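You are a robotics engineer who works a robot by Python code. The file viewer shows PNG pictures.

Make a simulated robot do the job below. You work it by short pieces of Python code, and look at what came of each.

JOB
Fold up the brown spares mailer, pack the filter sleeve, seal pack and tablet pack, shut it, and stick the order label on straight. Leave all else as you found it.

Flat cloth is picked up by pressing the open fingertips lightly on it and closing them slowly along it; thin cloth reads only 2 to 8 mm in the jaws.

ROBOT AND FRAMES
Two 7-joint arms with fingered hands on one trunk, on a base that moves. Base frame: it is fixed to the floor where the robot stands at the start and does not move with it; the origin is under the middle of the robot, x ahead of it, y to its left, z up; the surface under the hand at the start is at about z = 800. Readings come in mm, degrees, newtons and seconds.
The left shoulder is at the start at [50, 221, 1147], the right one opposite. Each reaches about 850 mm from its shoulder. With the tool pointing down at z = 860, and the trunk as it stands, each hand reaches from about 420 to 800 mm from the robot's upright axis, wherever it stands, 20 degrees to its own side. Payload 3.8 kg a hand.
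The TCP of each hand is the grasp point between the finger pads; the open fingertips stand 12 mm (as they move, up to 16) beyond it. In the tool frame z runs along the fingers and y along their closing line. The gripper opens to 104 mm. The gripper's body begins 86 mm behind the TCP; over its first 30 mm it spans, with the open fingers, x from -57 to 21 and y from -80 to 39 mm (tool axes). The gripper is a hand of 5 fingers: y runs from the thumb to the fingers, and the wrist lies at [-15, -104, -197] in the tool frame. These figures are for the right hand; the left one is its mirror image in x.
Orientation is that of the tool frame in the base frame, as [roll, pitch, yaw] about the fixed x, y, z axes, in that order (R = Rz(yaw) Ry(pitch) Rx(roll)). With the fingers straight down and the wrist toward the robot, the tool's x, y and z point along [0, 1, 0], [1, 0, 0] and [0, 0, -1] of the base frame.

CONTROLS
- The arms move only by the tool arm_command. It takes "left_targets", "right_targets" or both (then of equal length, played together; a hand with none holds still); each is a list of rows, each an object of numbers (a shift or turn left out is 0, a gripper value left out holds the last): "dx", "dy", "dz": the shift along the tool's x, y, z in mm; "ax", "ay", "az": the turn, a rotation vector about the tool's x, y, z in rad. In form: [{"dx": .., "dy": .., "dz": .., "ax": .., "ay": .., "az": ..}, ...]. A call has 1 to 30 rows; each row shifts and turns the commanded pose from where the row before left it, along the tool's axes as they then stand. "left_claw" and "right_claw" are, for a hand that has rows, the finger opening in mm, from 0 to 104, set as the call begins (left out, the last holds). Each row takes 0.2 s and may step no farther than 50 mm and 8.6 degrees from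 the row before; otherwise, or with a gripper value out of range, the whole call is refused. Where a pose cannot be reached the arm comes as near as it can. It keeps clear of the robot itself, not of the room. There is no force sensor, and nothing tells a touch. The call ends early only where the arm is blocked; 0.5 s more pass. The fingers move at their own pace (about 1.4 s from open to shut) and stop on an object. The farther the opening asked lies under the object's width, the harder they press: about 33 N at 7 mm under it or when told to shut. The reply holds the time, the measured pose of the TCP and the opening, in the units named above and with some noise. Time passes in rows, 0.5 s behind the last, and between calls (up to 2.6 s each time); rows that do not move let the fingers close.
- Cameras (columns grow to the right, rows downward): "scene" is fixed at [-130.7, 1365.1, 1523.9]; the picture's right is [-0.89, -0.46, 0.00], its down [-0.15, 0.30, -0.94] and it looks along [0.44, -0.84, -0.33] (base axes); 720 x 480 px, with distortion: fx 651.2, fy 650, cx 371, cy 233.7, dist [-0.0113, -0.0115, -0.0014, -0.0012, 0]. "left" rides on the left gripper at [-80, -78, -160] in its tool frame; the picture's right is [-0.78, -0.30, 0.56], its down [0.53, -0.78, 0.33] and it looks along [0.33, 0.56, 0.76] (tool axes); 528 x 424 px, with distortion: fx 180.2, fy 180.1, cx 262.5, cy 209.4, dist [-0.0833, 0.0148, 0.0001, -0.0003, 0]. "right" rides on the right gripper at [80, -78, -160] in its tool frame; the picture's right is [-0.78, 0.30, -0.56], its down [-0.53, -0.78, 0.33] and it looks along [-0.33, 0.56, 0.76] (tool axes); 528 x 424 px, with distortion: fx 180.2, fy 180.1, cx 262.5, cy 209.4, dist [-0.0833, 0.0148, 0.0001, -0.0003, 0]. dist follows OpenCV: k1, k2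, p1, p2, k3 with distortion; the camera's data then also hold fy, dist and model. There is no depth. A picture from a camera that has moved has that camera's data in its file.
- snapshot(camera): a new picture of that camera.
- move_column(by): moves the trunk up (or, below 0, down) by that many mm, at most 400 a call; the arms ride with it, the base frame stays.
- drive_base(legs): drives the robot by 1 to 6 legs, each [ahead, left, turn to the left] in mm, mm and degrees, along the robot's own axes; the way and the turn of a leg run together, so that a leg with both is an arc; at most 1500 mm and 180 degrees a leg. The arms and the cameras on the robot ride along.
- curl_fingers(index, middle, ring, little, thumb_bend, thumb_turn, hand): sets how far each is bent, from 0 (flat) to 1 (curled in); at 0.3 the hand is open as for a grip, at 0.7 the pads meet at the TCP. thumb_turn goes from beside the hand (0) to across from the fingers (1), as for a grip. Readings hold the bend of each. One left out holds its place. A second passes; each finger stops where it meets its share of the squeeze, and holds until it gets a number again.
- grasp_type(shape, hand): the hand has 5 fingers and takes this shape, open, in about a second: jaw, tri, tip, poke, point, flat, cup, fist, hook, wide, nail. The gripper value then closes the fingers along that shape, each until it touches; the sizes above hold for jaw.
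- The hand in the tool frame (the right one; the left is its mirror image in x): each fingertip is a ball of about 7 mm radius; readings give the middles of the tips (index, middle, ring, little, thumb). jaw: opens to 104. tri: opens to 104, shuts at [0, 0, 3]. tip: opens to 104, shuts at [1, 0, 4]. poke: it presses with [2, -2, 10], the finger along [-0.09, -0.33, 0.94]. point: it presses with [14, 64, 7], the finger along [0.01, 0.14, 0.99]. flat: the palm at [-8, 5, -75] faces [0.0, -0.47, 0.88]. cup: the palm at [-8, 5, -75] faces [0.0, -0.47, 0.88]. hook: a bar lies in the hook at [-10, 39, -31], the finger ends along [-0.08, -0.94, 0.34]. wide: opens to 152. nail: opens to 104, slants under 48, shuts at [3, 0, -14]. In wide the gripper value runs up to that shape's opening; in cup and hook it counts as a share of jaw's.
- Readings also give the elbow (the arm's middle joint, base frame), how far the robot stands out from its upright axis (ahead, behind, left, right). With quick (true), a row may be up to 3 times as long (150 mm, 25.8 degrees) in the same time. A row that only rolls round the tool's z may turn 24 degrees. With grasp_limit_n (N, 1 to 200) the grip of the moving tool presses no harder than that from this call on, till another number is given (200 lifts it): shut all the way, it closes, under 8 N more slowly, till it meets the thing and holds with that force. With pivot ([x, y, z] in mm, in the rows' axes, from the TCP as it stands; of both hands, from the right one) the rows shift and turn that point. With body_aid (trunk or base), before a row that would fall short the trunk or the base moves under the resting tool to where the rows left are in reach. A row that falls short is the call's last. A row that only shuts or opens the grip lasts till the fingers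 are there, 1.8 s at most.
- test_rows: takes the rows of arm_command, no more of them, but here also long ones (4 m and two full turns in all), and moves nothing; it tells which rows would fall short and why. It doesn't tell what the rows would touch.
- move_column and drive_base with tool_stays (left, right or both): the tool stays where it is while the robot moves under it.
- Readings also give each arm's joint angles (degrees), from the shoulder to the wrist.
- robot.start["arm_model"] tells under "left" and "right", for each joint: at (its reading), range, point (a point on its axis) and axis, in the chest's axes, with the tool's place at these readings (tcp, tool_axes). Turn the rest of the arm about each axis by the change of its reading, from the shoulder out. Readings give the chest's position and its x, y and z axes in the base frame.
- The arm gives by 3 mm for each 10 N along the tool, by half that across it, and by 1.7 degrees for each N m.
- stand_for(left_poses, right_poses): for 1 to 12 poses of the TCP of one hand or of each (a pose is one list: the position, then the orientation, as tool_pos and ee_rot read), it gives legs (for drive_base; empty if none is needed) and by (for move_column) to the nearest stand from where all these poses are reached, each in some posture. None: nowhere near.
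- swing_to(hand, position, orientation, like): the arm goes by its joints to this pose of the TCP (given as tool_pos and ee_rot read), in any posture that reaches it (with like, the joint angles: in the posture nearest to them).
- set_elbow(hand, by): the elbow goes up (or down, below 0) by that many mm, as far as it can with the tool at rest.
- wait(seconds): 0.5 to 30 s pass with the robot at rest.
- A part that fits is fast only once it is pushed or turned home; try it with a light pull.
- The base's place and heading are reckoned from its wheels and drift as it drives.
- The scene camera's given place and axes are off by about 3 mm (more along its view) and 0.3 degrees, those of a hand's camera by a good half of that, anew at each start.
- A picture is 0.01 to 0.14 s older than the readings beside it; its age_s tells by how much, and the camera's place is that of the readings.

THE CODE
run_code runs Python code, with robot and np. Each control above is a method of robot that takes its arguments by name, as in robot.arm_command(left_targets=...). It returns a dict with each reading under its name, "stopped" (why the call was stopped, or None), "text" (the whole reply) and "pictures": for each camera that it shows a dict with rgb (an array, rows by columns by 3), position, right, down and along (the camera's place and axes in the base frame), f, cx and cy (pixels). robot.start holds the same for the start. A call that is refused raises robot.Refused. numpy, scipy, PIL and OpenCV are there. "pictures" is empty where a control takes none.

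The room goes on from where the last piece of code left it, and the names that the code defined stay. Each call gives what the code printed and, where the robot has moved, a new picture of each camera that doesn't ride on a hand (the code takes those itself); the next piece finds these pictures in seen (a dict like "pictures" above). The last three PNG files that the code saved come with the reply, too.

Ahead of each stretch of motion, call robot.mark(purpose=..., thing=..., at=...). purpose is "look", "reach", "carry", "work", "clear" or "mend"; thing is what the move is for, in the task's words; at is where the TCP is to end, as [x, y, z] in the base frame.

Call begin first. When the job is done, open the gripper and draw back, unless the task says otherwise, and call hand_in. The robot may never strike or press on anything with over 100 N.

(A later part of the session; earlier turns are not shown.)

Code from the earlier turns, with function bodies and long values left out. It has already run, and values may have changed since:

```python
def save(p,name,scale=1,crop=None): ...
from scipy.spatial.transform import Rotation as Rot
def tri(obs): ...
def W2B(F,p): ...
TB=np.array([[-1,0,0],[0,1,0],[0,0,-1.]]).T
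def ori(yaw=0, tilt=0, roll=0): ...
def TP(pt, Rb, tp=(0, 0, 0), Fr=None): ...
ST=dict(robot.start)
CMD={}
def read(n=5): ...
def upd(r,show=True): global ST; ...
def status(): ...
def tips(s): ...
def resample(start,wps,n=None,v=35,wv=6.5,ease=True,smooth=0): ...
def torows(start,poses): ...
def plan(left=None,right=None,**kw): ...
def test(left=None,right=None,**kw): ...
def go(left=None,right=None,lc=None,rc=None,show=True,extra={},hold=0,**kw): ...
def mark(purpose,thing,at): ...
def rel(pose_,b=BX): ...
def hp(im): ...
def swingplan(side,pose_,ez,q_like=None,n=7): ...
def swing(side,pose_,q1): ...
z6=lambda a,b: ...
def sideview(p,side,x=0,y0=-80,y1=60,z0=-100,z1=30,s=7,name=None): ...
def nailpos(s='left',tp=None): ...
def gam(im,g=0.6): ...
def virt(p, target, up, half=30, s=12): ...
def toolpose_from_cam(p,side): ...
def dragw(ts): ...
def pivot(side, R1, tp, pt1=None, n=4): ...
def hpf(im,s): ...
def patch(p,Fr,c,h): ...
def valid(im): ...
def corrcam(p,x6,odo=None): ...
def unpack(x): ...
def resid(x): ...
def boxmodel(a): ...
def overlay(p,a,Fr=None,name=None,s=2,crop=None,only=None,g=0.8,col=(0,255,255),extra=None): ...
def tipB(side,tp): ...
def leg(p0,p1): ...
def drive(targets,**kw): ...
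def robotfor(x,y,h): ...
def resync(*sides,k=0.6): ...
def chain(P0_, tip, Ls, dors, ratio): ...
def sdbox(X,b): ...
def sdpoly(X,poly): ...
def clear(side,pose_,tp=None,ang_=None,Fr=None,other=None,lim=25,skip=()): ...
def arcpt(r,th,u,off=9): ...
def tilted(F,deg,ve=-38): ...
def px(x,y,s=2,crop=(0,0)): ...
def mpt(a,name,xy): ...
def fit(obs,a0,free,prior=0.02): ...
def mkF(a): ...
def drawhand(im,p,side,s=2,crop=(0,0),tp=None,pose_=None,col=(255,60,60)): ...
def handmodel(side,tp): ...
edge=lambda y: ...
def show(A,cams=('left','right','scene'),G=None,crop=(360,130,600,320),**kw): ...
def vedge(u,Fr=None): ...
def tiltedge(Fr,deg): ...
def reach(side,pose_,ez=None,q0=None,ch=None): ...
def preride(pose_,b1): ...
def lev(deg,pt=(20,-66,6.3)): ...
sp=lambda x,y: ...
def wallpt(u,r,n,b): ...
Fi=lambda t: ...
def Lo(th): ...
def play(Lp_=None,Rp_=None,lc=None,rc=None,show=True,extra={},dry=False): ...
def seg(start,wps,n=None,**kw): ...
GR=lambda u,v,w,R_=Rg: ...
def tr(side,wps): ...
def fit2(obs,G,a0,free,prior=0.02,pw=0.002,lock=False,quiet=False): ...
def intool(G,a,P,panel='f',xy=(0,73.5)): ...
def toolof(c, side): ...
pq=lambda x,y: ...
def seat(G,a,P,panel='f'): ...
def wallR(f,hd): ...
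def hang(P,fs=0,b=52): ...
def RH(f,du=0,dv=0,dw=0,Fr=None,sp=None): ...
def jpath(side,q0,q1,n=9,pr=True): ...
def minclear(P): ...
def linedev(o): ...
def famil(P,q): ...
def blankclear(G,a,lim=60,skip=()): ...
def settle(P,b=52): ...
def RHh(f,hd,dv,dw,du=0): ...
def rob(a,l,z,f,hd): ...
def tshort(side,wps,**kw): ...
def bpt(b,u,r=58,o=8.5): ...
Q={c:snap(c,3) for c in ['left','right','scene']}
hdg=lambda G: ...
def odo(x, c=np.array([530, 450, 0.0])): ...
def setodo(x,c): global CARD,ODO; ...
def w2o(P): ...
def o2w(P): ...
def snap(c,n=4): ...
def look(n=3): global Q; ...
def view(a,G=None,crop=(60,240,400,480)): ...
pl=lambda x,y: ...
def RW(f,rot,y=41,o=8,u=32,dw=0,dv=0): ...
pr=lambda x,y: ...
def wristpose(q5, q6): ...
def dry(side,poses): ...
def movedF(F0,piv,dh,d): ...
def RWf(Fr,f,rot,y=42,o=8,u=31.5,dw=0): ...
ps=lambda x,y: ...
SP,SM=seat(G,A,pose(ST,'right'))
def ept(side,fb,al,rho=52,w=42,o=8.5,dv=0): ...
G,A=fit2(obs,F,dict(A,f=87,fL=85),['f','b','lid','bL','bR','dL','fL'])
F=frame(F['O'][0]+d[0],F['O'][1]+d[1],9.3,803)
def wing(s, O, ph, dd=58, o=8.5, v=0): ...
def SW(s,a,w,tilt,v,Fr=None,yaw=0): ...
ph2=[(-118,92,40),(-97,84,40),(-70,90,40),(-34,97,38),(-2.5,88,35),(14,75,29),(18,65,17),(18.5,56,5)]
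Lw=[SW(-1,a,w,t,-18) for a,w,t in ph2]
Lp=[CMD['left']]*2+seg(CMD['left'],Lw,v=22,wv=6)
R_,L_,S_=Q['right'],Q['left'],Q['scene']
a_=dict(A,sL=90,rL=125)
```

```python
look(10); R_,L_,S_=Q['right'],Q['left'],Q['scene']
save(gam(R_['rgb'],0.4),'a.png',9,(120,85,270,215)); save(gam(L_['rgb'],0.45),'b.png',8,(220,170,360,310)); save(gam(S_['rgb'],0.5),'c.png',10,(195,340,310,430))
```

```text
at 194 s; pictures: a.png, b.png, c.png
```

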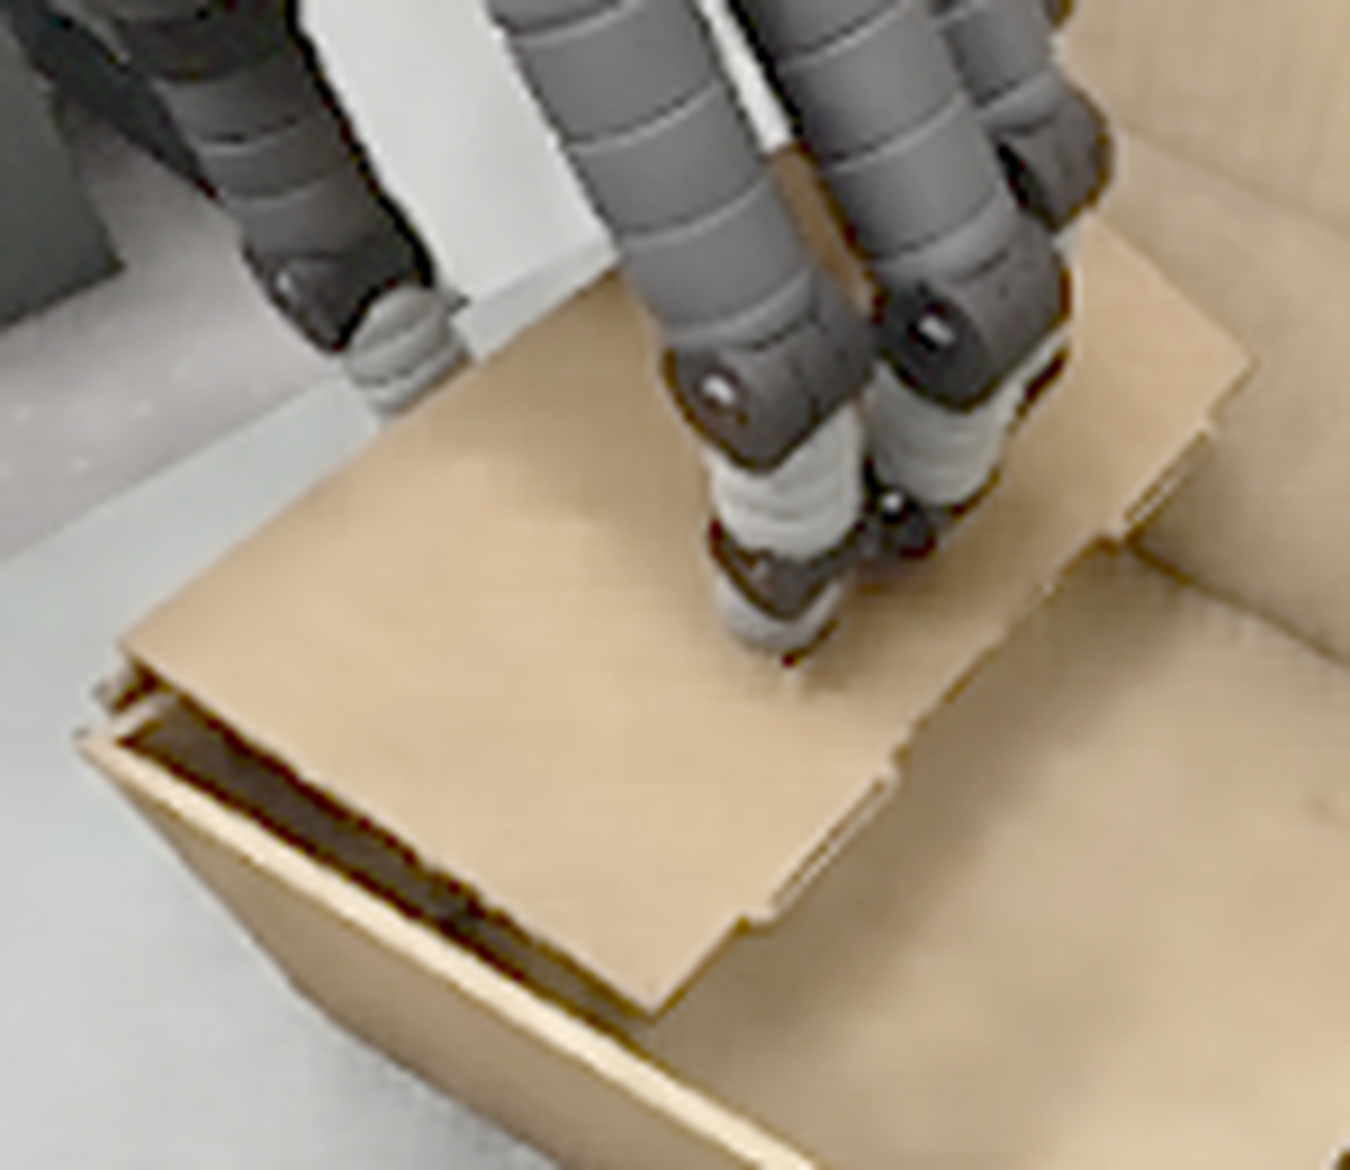

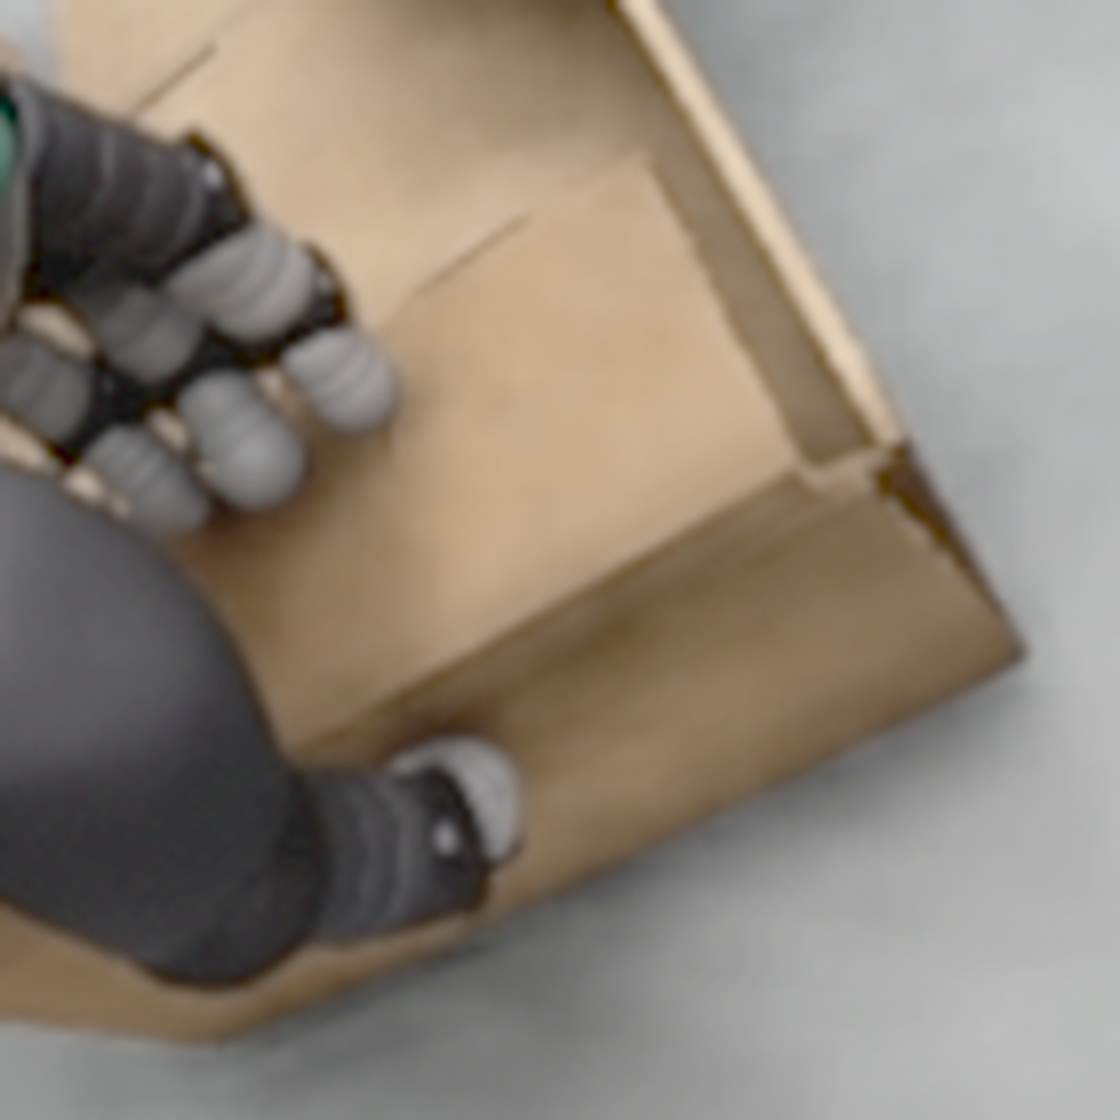

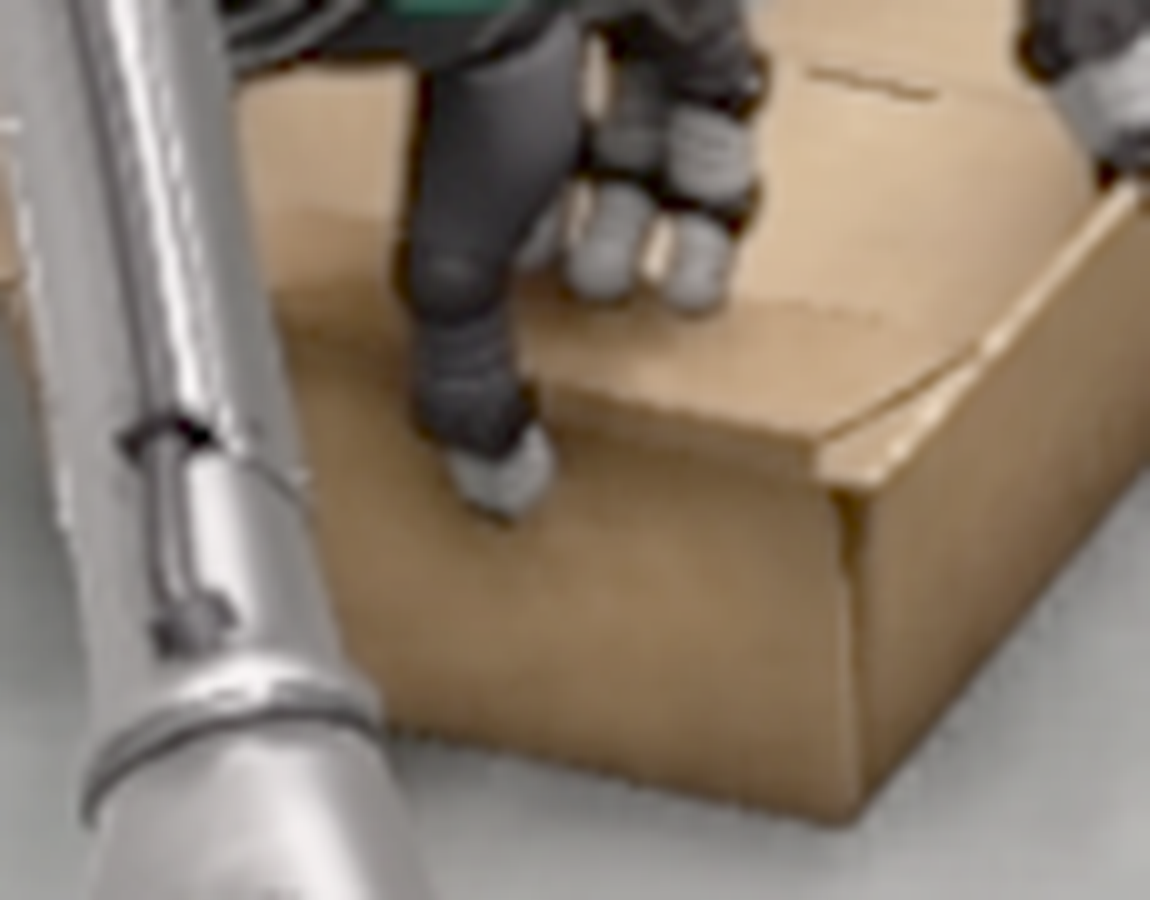

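```python
pr=lambda x,y:px(x,y,9,(120,85)); pl=lambda x,y:px(x,y,8,(220,170)); ps=lambda x,y:px(x,y,10,(195,340))
def T(name,*o):
    P,res=tri(list(o)); print(name,W2B(F,P).round(1),np.round(res,1).tolist()); return W2B(F,P)
T('inner tip front',(R_,pr(650,1012)),(L_,pl(645,155)))
T('r2 front',(R_,pr(122,645)),(L_,pl(797,463)),(S_,ps(815,440)))
T('r1 front',(R_,pr(98,692)),(L_,pl(878,490)),(S_,ps(835,490)))
T('front wall top',(R_,pr(80,738)),(L_,pl(897,440)),(S_,ps(875,483)))
T('base corner',(L_,pl(1027,655)),(S_,ps(850,825)))
print(ST['left_fingertips'],ST['chest position']); print(tips('right').round(1))
overlay(R_,dict(A,sL=90,rL=108),F,'a.png',3,(100,0,528,300)); overlay(S_,dict(A,sL=90,rL=108),F,'c.png',5,(120,200,370,440));overlay(L_,dict(A,sL=90,rL=108),F,'b.png',2)
```

```text
inner tip front [-53.4 -74.4  55.8] [[0.2, -0.2], [0.2, -0.1]]
r2 front [-121.   -76.6   77.6] [[0.3, -0.6], [0.1, -0.1], [0.3, 0.2]]
r1 front [-124.6  -81.4   70.6] [[-0.4, 0.2], [-0.5, -0.2], [-0.1, 0.1]]
front wall top [-120.7  -86.8   70.9] [[0.1, -0.1], [0.5, -0.8], [-0.4, 0.1]]
base corner [-124.5  -80.4   -0.6] [[0.1, -0.3], [-0.2, 0.0]]
[[-6.5, 29.8, 3.7], [10.5, 27.2, 0.6], [27.7, 30.1, 0.1], [43.4, 32.2, -12.3], [0.0, -31.4, 3.2]] [44.4, 513.4, 1148.0]
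[[ 24.  -81.5  41.3]
 [ 38.2 -78.4  34.3]
 [ 55.9 -77.1  30.8]
 [ 72.8 -69.7  35.2]
 [ 30.9 -90.9  42.2]]
at 194 s; pictures: a.png, c.png, b.png
```

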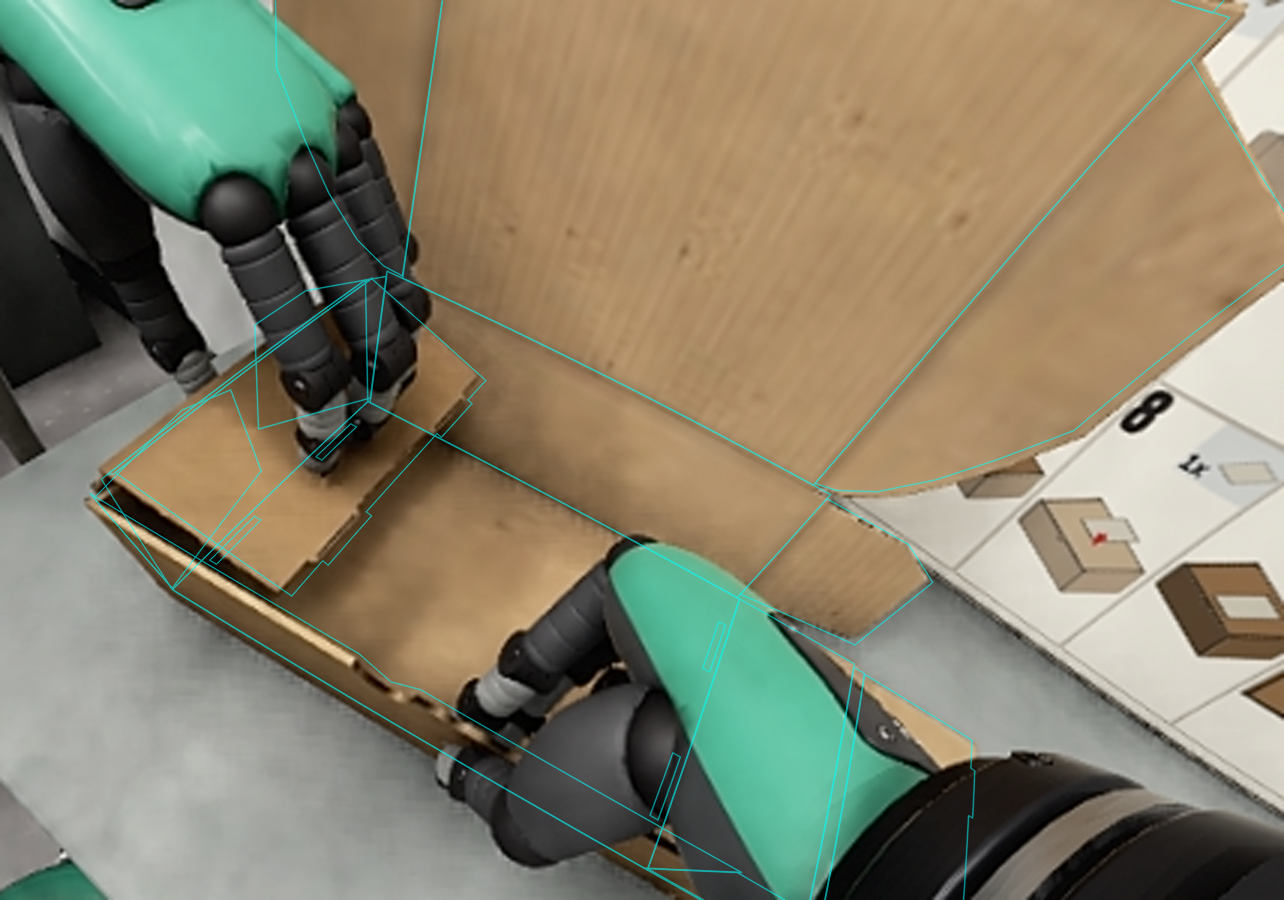

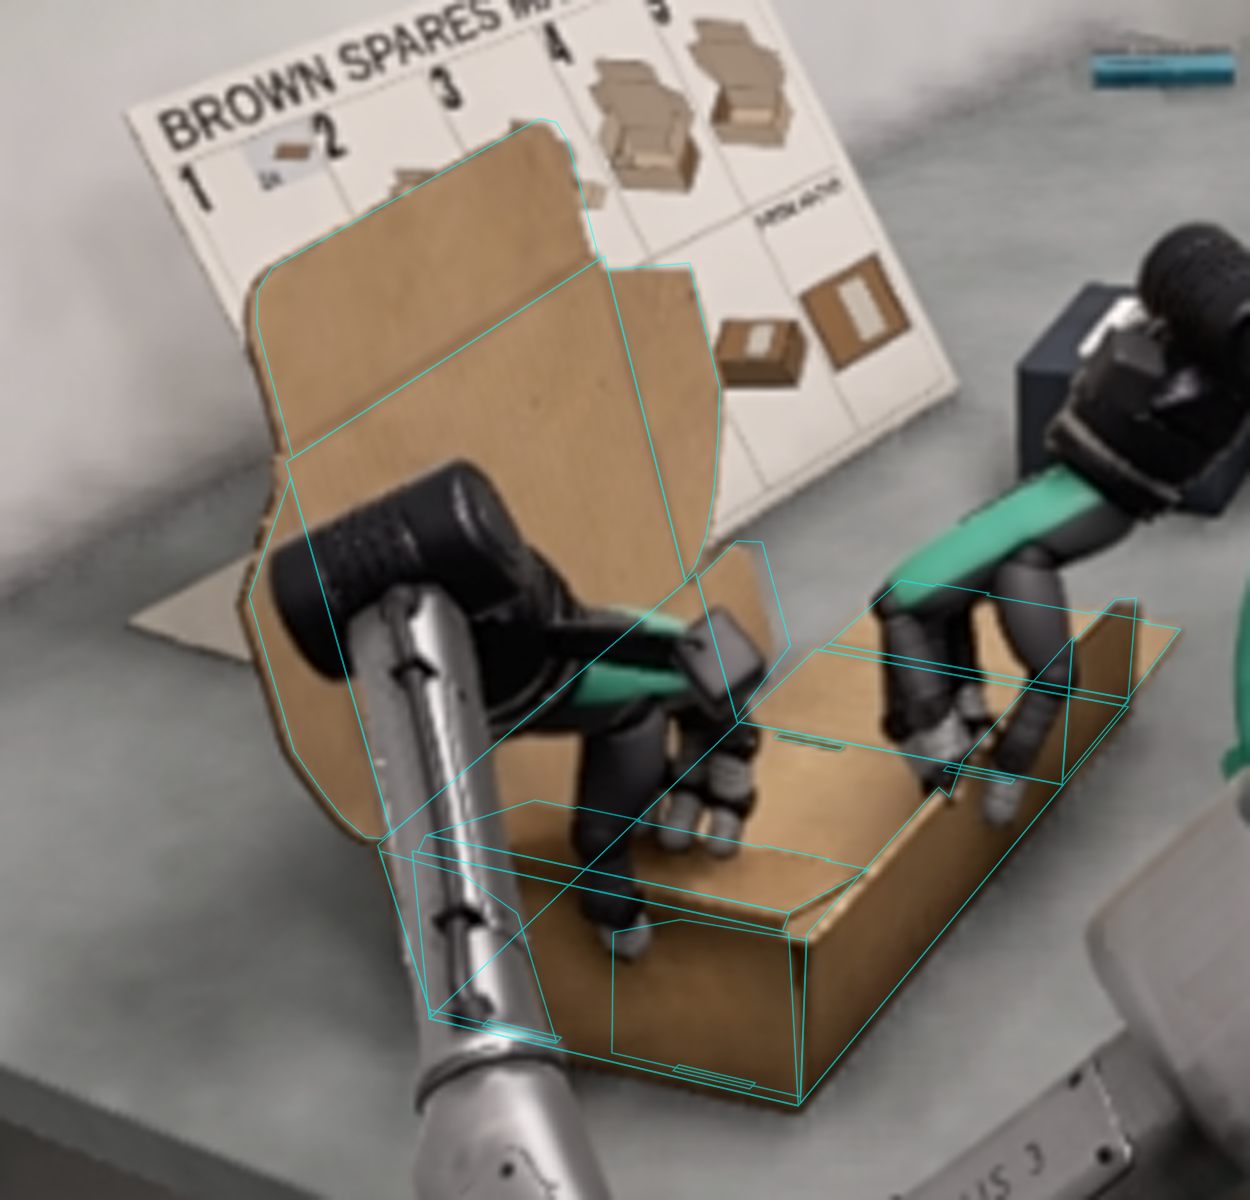

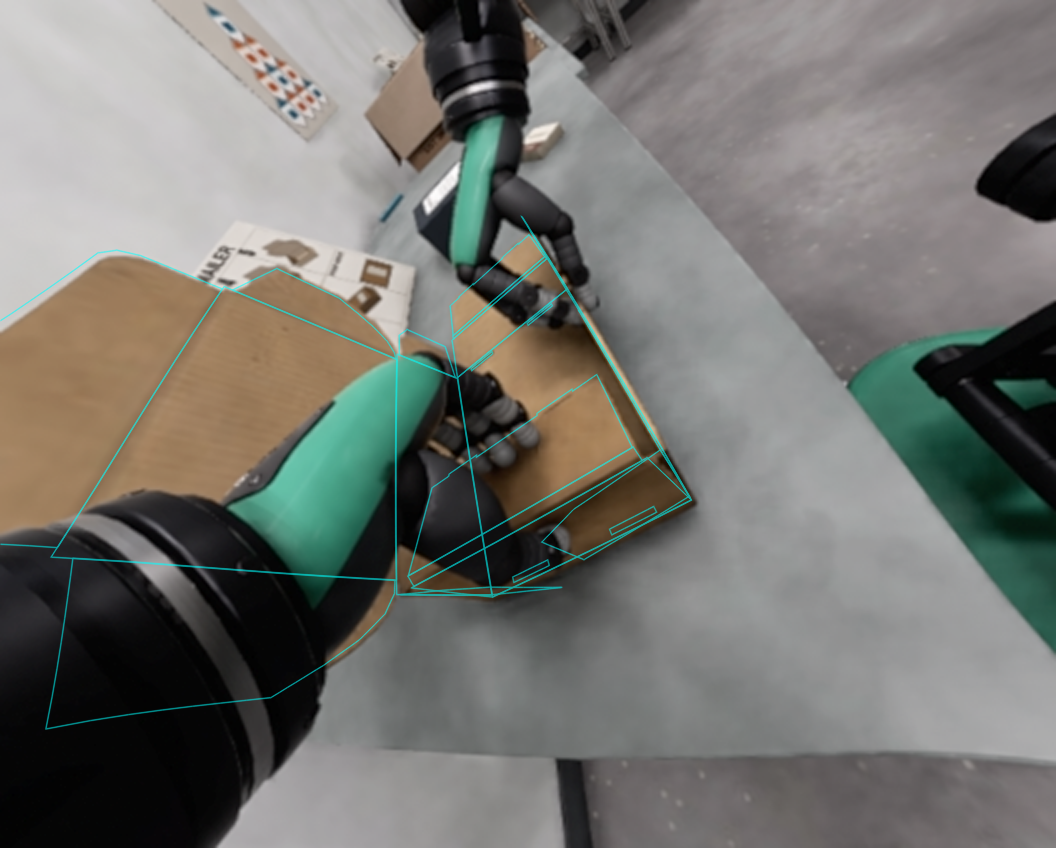

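```python
a_=dict(A,f=80,sL=90,rL=104,fL=90,bL=90)
JO=robot.start['right_fingertips']
Lup=SW(-1,20.5,74.5,5,-18)
Rq=ori(3,2,20)
Rout=[(CMD['right'][0]+[0,0,62],CMD['right'][1]),TP([125,-30,190],ori(3,-5,22)),TP([160,45,240],Rq),TP([162,92,240],Rq),TP([162,95,188],Rq)+(25,)]
Rpull=[TP([162,32,185],Rq)+(14,)]
for P in seg(CMD['right'],Rout,smooth=1): print(W2B(F,P[0]).round(0),clear('right',P,JO,a_,other=(Lup,None),lim=18,skip=('f',)))
print(reach('right',Rout[-1][:2],1120)); print(tshort('right',Rout+Rpull))
for b in (85,90): print(b,clear('right',Rpull[0][:2],JO,dict(a_,b=b),lim=20), clear('left',Lup,None,dict(a_,b=b),lim=25,skip=('iL','sL','rL','fL','bL')))
```

```text
[ 27. -75.  63.] 
[ 31. -73.  91.] 
[ 46. -66. 118.] 
[ 69. -56. 141.] 
[ 94. -44. 163.] 
[116. -30. 184.] 
[133.  -9. 203.] 
[147.  17. 221.] 
[157.  46. 235.] 
[161.  73. 236.] 
[162.  90. 223.] 
[162.  94. 203.] 
[162.  95. 188.] 
q [ 90  51 -73  81  88 -56  22] e 0/0 el [ 288.   83. 1120.]
18: every row is in reach
85 dR:middle -8,index -5,ring 4 
90 dR:index 3,middle 7,ring 12 dL:flange 20,palm 21
at 194 s; pictures: scene
```

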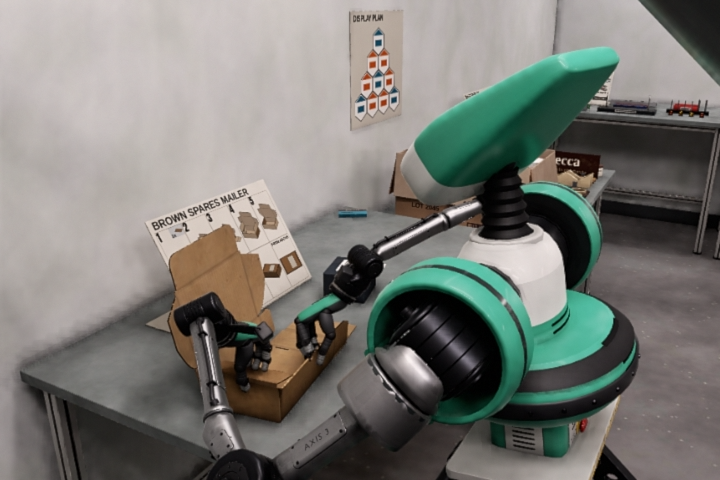

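```python
print(A); print(F, hdg(F)); status()
look(3); view(A)
```

```text
{'x': 136.85146594849525, 'y': -566.3627991423374, 'h': -66.05608852541982, 'z': 85.82820257675101, 'px': -88.81970517517709, 'py': -28.583559070795317, 'b': 77.1314848195238, 'lid': 1.7373187122369638, 'dL': 18.96430817107057, 'dR': -1.1946923997469063, 't': 5.5205442233961e-18, 'f': 84.99703606502463, 'fL': 83.7211061982818, 'sL': -0.2009235144042166, 'sR': -0.2294765824367346, 'bL': 74.0259110015975, 'bR': -9.297644609551961}
{'O': array([558. , 459.9, 803. ]), 'R': array([[ 0.2,  1. ,  0. ],
       [-1. ,  0.2,  0. ],
       [ 0. ,  0. ,  1. ]])} 9.3
left box [-100.8  -19.    70.5] err [ 2.2 -1.  14.5] aerr [ 0.8 -1.7  0.3] w 45.2 elbow [269.1, 873.1, 954.7] q [ 47.  32. -38. 101.  76. -76. -38.]
right box [ 30.4 -78.5  41.4] err [ 3.5 -3.4 -0.1] aerr [-0.3  0.1 -0.2] w 0.4 elbow [250.4, 45.6, 1124.1] q [  95.   62. -107.  118.   70.  -36.   54.]
at 194 s; pictures: a.png, b.png, c.png
```

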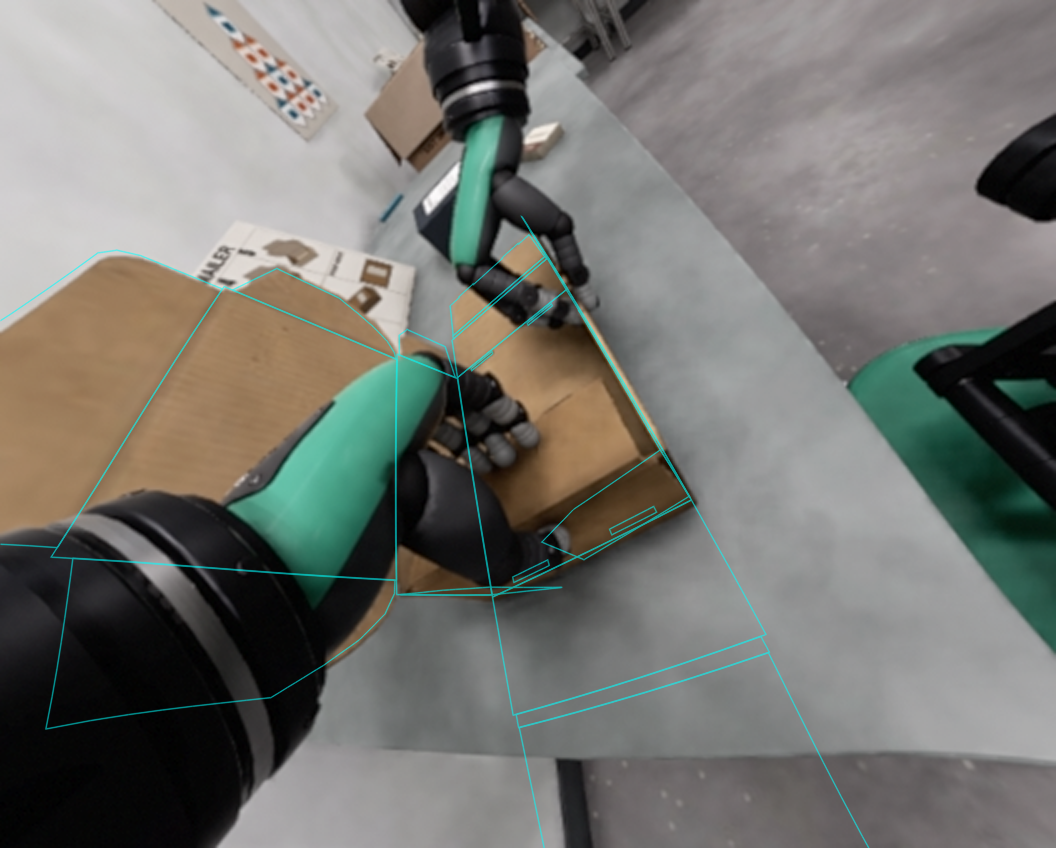

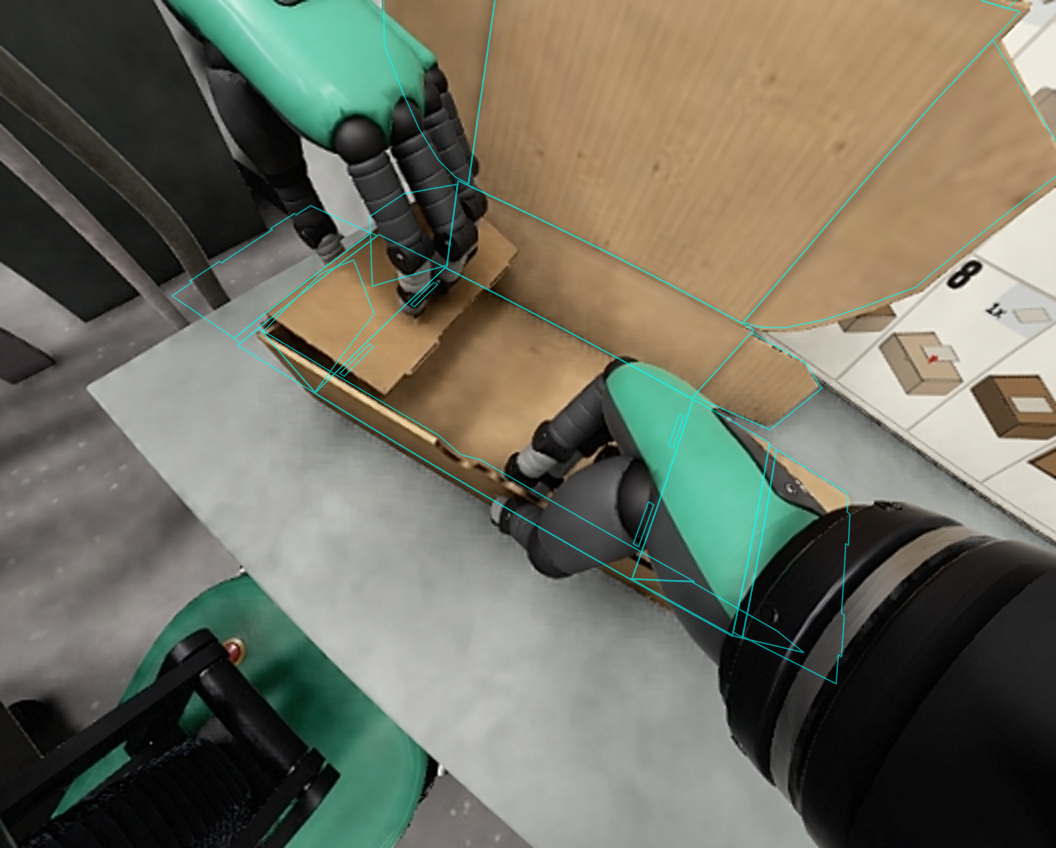

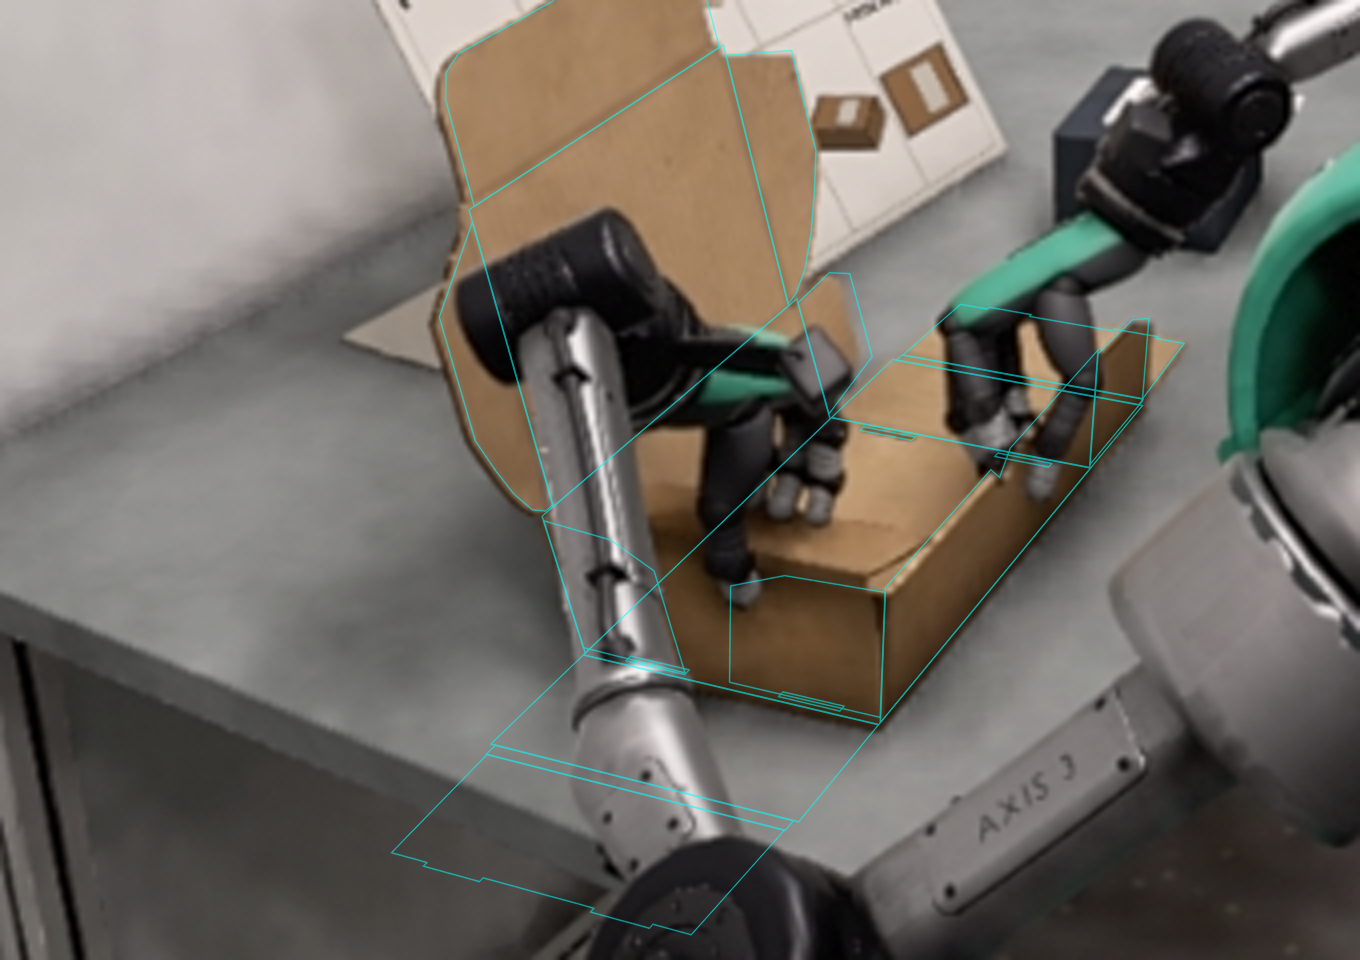

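```python
A.update(sL=90,rL=108)
def showw(wps):
    for w in wps:
        print(W2B(F,w[0]).round(1), np.degrees(Rot.from_matrix(F['R'].T@w[1]@TB.T).as_euler('xyz')).round(0), w[2:] )
showw(Rout); showw([Lup]); print(Rpull if len(Rpull)!=2 else showw([Rpull]))
print(JO); print(SP,SM)
print({k:v for k,v in ST.items() if k not in('text','pictures')})
```

```text
[ 27.  -75.1 103.5] [-5. 24.  8.] ()
[125. -30. 190.] [-5. 22.  3.] ()
[160.  45. 240.] [ 2. 20.  3.] ()
[162.  92. 240.] [ 2. 20.  3.] ()
[162.  95. 188.] [ 2. 20.  3.] (25,)
[-101.   -18.    74.5] [  5.   0. -90.] ()
[(array([615.8, 305.2, 988. ]), array([[-0.2,  1. , -0. ],
       [ 0.9,  0.2,  0.3],
       [ 0.3,  0. , -0.9]]), 14)]
[[6.2, 57.7, 2.4], [-11.6, 59.0, 3.7], [-28.2, 59.0, -0.5], [-43.2, 56.0, -18.4], [-0.1, -58.6, 2.4]]
[32.  40.8  8.2] [[-0.9  0.4 -0. ]
 [-0.1 -0.2  1. ]
 [-0.4 -0.9 -0.2]]
{'stopped': None, 't': 194.3, 'left_tool_pos': [523.0, 556.3, 873.5], 'left_ee_rot': [173.3, -0.8, 9.6], 'left_width': 45.2, 'left_shape': 'jaw', 'left_bend': [0.53, 0.56, 0.53, 0.52, 0.53, 1.0], 'left_fingertips': [[-6.5, 29.8, 3.7], [10.5, 27.2, 0.6], [27.7, 30.1, 0.1], [43.4, 32.2, -12.3], [0.0, -31.4, 3.2]], 'left_joint angles': [47.0, 32.1, -37.6, 101.1, 76.0, -76.2, -37.7], 'left_elbow': [269.1, 873.1, 954.7], 'right_tool_pos': [485.5, 417.2, 844.4], 'right_ee_rot': [-174.4, -23.8, 106.9], 'right_width': 0.4, 'right_shape': 'jaw', 'right_bend': [0.71, 0.72, 0.72, 0.72, 0.63, 1.0], 'right_fingertips': [[6.2, -1.8, 3.0], [-9.9, -0.6, 3.5], [-27.5, -2.0, -0.4], [-42.0, 2.0, -12.0], [1.4, -12.3, 0.9]], 'right_joint angles': [95.1, 61.5, -106.6, 118.3, 70.5, -35.6, 53.5], 'right_elbow': [250.4, 45.6, 1124.1], 'trunk travel left (down, up)': [-220.0, 236.0], 'robot x, y, heading': [35.2, 512.6, -0.3], 'stands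 out': [552.0, 351.0, 439.0, 535.0], 'chest position': [44.4, 513.4, 1148.0], 'chest axes': [[0.9896, -0.005, -0.1441], [0.005, 1.0, 0.0001], [0.1441, -0.0008, 0.9896]], 'arm_model': {'left': {'at': [51.32, 10.19, -19.02, 106.89, 12.32, -109.13, 22.3], 'range': [[-66.0, 170.0], [-23.0, 147.0], [-147.0, 147.0], [2.0, 144.0], [-164.0, 164.0], [-115.0, 115.0], [-172.0, 172.0]], 'point': [[39.7, 152.2, 0.2], [39.7, 221.2, 0.2], [107.0, 236.7, -53.7], [282.9, 263.3, -158.6], [350.5, 228.0, -80.7], [436.4, 148.1, 109.0], [475.4, 148.1, 70.1]], 'axis': [[0.0, -1.0, 0.0001], [0.6248, 0.0, 0.7808], [-0.7685, -0.1769, 0.6149], [-0.073, -0.9305, -0.359], [-0.3851, 0.3584, -0.8505], [-0.2677, -0.9253, -0.2687], [-0.7083, 0.0, 0.706]], 'slides': [False, False, False, False, False, False, False], 'tcp': [567.6, 133.1, -71.6], 'tool_axes': [[-0.0002, 1.0, -0.0001], [0.99, 0.0002, 0.1408], [0.1408, -0.0001, -0.99]]}, 'right': {'at': [-6.44, 104.34, 19.87, 137.76, 70.79, -61.89, 61.36], 'range': [[-66.0, 170.0], [-23.0, 147.0], [-147.0, 147.0], [2.0, 144.0], [-164.0, 164.0], [-115.0, 115.0], [-172.0, 172.0]], 'point': [[39.7, -152.0, 0.2], [39.7, -221.0, 0.2], [42.1, -305.9, 21.8], [76.5, -501.5, 78.7], [164.7, -437.7, 85.0], [305.8, -265.1, 77.6], [344.8, -265.1, 38.8]], 'axis': [[0.0, -1.0, 0.0001], [-0.9937, 0.0, 0.1119], [0.0277, -0.9688, 0.2462], [-0.2357, 0.233, 0.9435], [0.6325, 0.7738, -0.0331], [0.6192, -0.4795, 0.6218], [0.7084, -0.0005, -0.7058]], 'slides': [False, False, False, False, False, False, False], 'tcp': [437.0, -250.2, -103.0], 'tool_axes': [[0.0006, 1.0, -0.0001], [0.99, -0.0005, 0.141], [0.141, -0.0002, -0.99]]}}, "right joints allow a turn about the tool's z of": [170.0, -10.0], "left joints allow a turn about the tool's z of": [150.0, -120.0], 'right hand out of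 reach, approached as far as the arm can': 'row 1'}
at 194 s; pictures: none, as the robot has not moved
```

```python
mark('work','brown spares mailer: ease the left inner wall',Lup[0])
go(left=[Lup],v=10)
mark('reach','brown spares mailer: lid, to right the back wall',Rout[-1][0])
pl=seg(CMD['right'],Rout,v=35,smooth=1)
play(None,[CMD['right']]*2+pl,rc=104)
look(3); view(A)
```

```text
left box [-101.6  -18.8   76.2] err [-0.6 -0.8  1.7] aerr [ 0.  -0.3  0.3] w 44.4 elbow [270.6, 871.8, 957.1] q [ 48.  32. -38. 101.  76. -78. -36.]
right box [ 31.2 -75.4  41.1] err [ 4.3 -0.3 -0.4] aerr [-0.5  0.  -0.2] w 0.4 elbow [250.4, 45.6, 1124.1] q [  95.   62. -106.  119.   71.  -36.   54.]
left box [-101.2  -18.7   76.7] err [-0.2 -0.7  2.2] aerr [-0.1 -0.3  0.2] w 33.3 elbow [274.4, 875.2, 963.0] q [ 49.  32. -39. 101.  76. -77. -36.]
right box [165.9  95.5 183.2] err [ 3.9  0.5 -4.8] aerr [-0.6  0.2 -0.2] w 96.8 elbow [288.9, 81.8, 1162.7] q [104.  52. -96.  80. 100. -48.  21.]
at 204 s; pictures: scene, a.png, b.png, c.png
```

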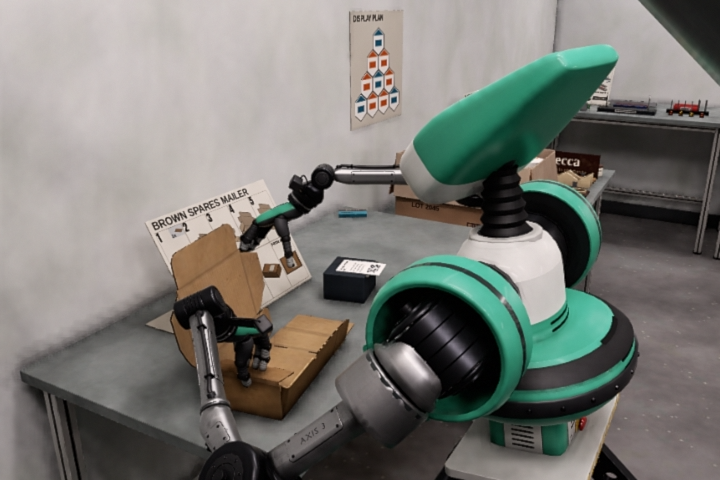

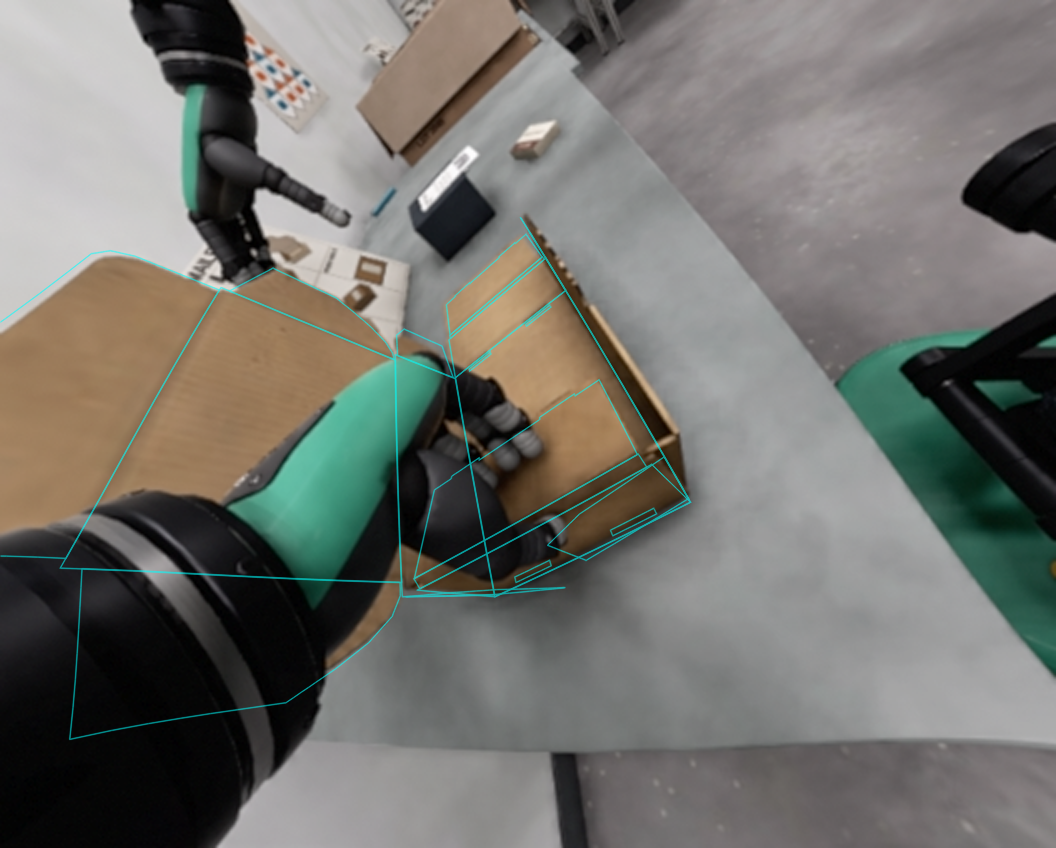

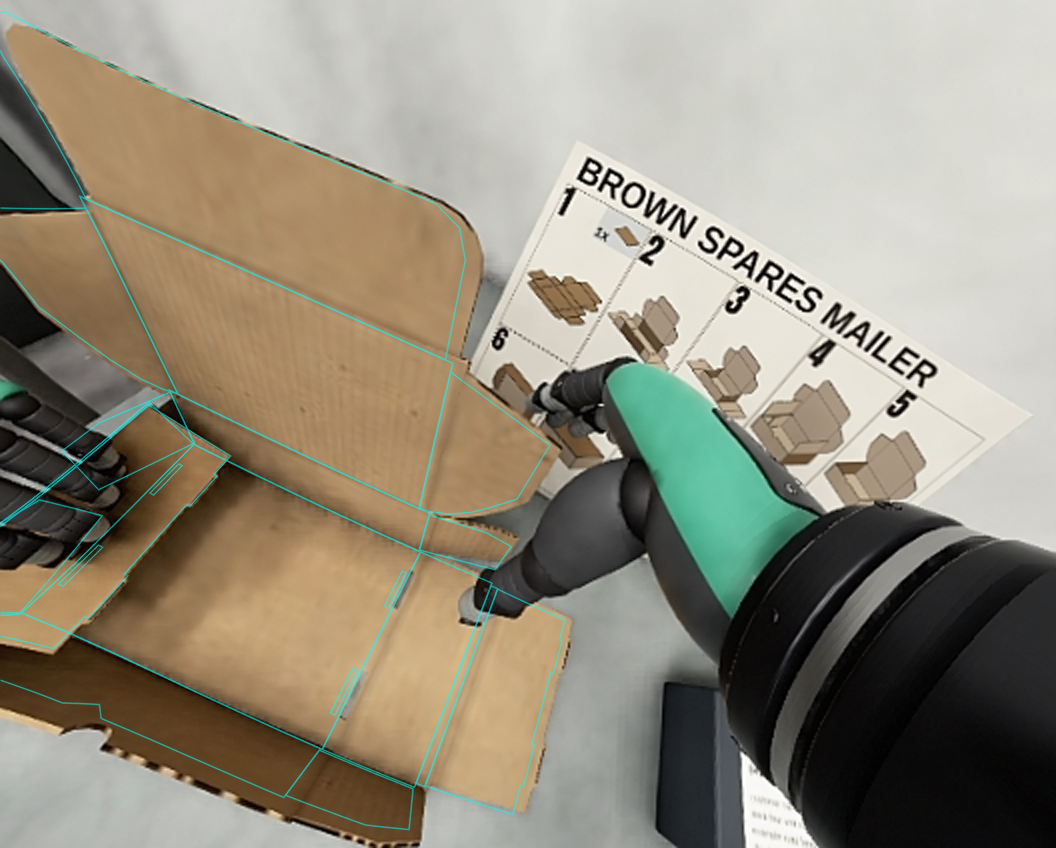

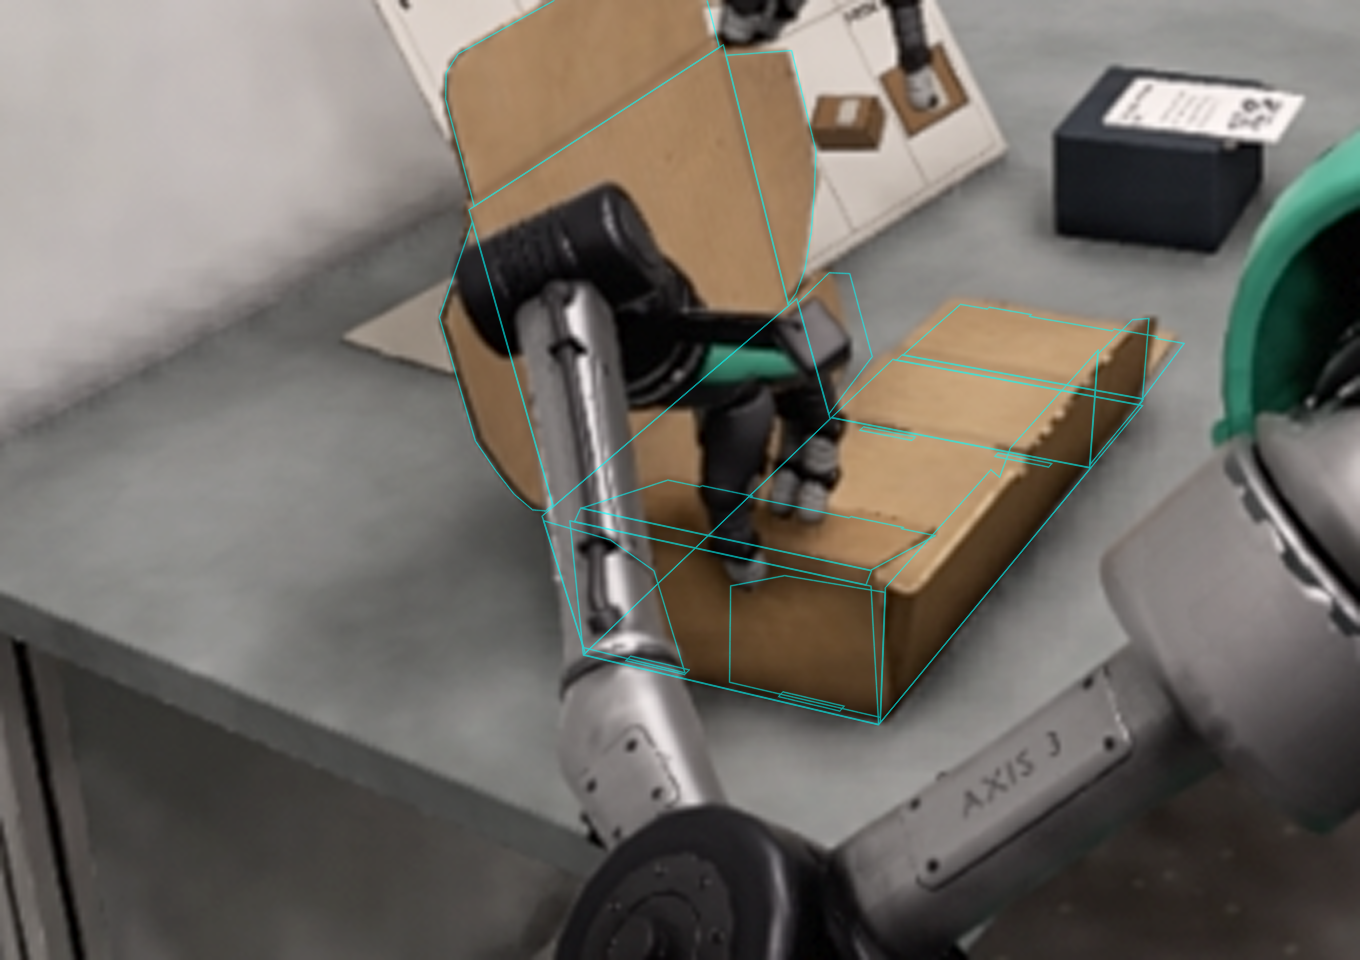

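```python
print(tips('left')); print(tips('right')); print(ST['left_bend'])
save(gam(Q['right']['rgb'],0.8),'a.png',4,(0,0,300,250)); save(gam(Q['right']['rgb'],0.8),'b.png',4,(0,190,300,424)); save(gam(Q['left']['rgb'],0.7),'c.png',5,(170,90,380,320))
```

```text
[[ -78.2  -24.6   74.9]
 [ -75.7   -7.5   73.6]
 [ -83.3    9.    78.5]
 [ -81.3   25.2   90.4]
 [-127.6  -18.9   71.5]]
[[156.6 153.9 183.7]
 [173.  154.5 177.1]
 [188.7 156.8 174.6]
 [211.  153.9 187.4]
 [167.7  35.9 180.4]]
[0.58, 0.56, 0.62, 0.61, 0.57, 1.0]
at 204 s; pictures: a.png, b.png, c.png
```

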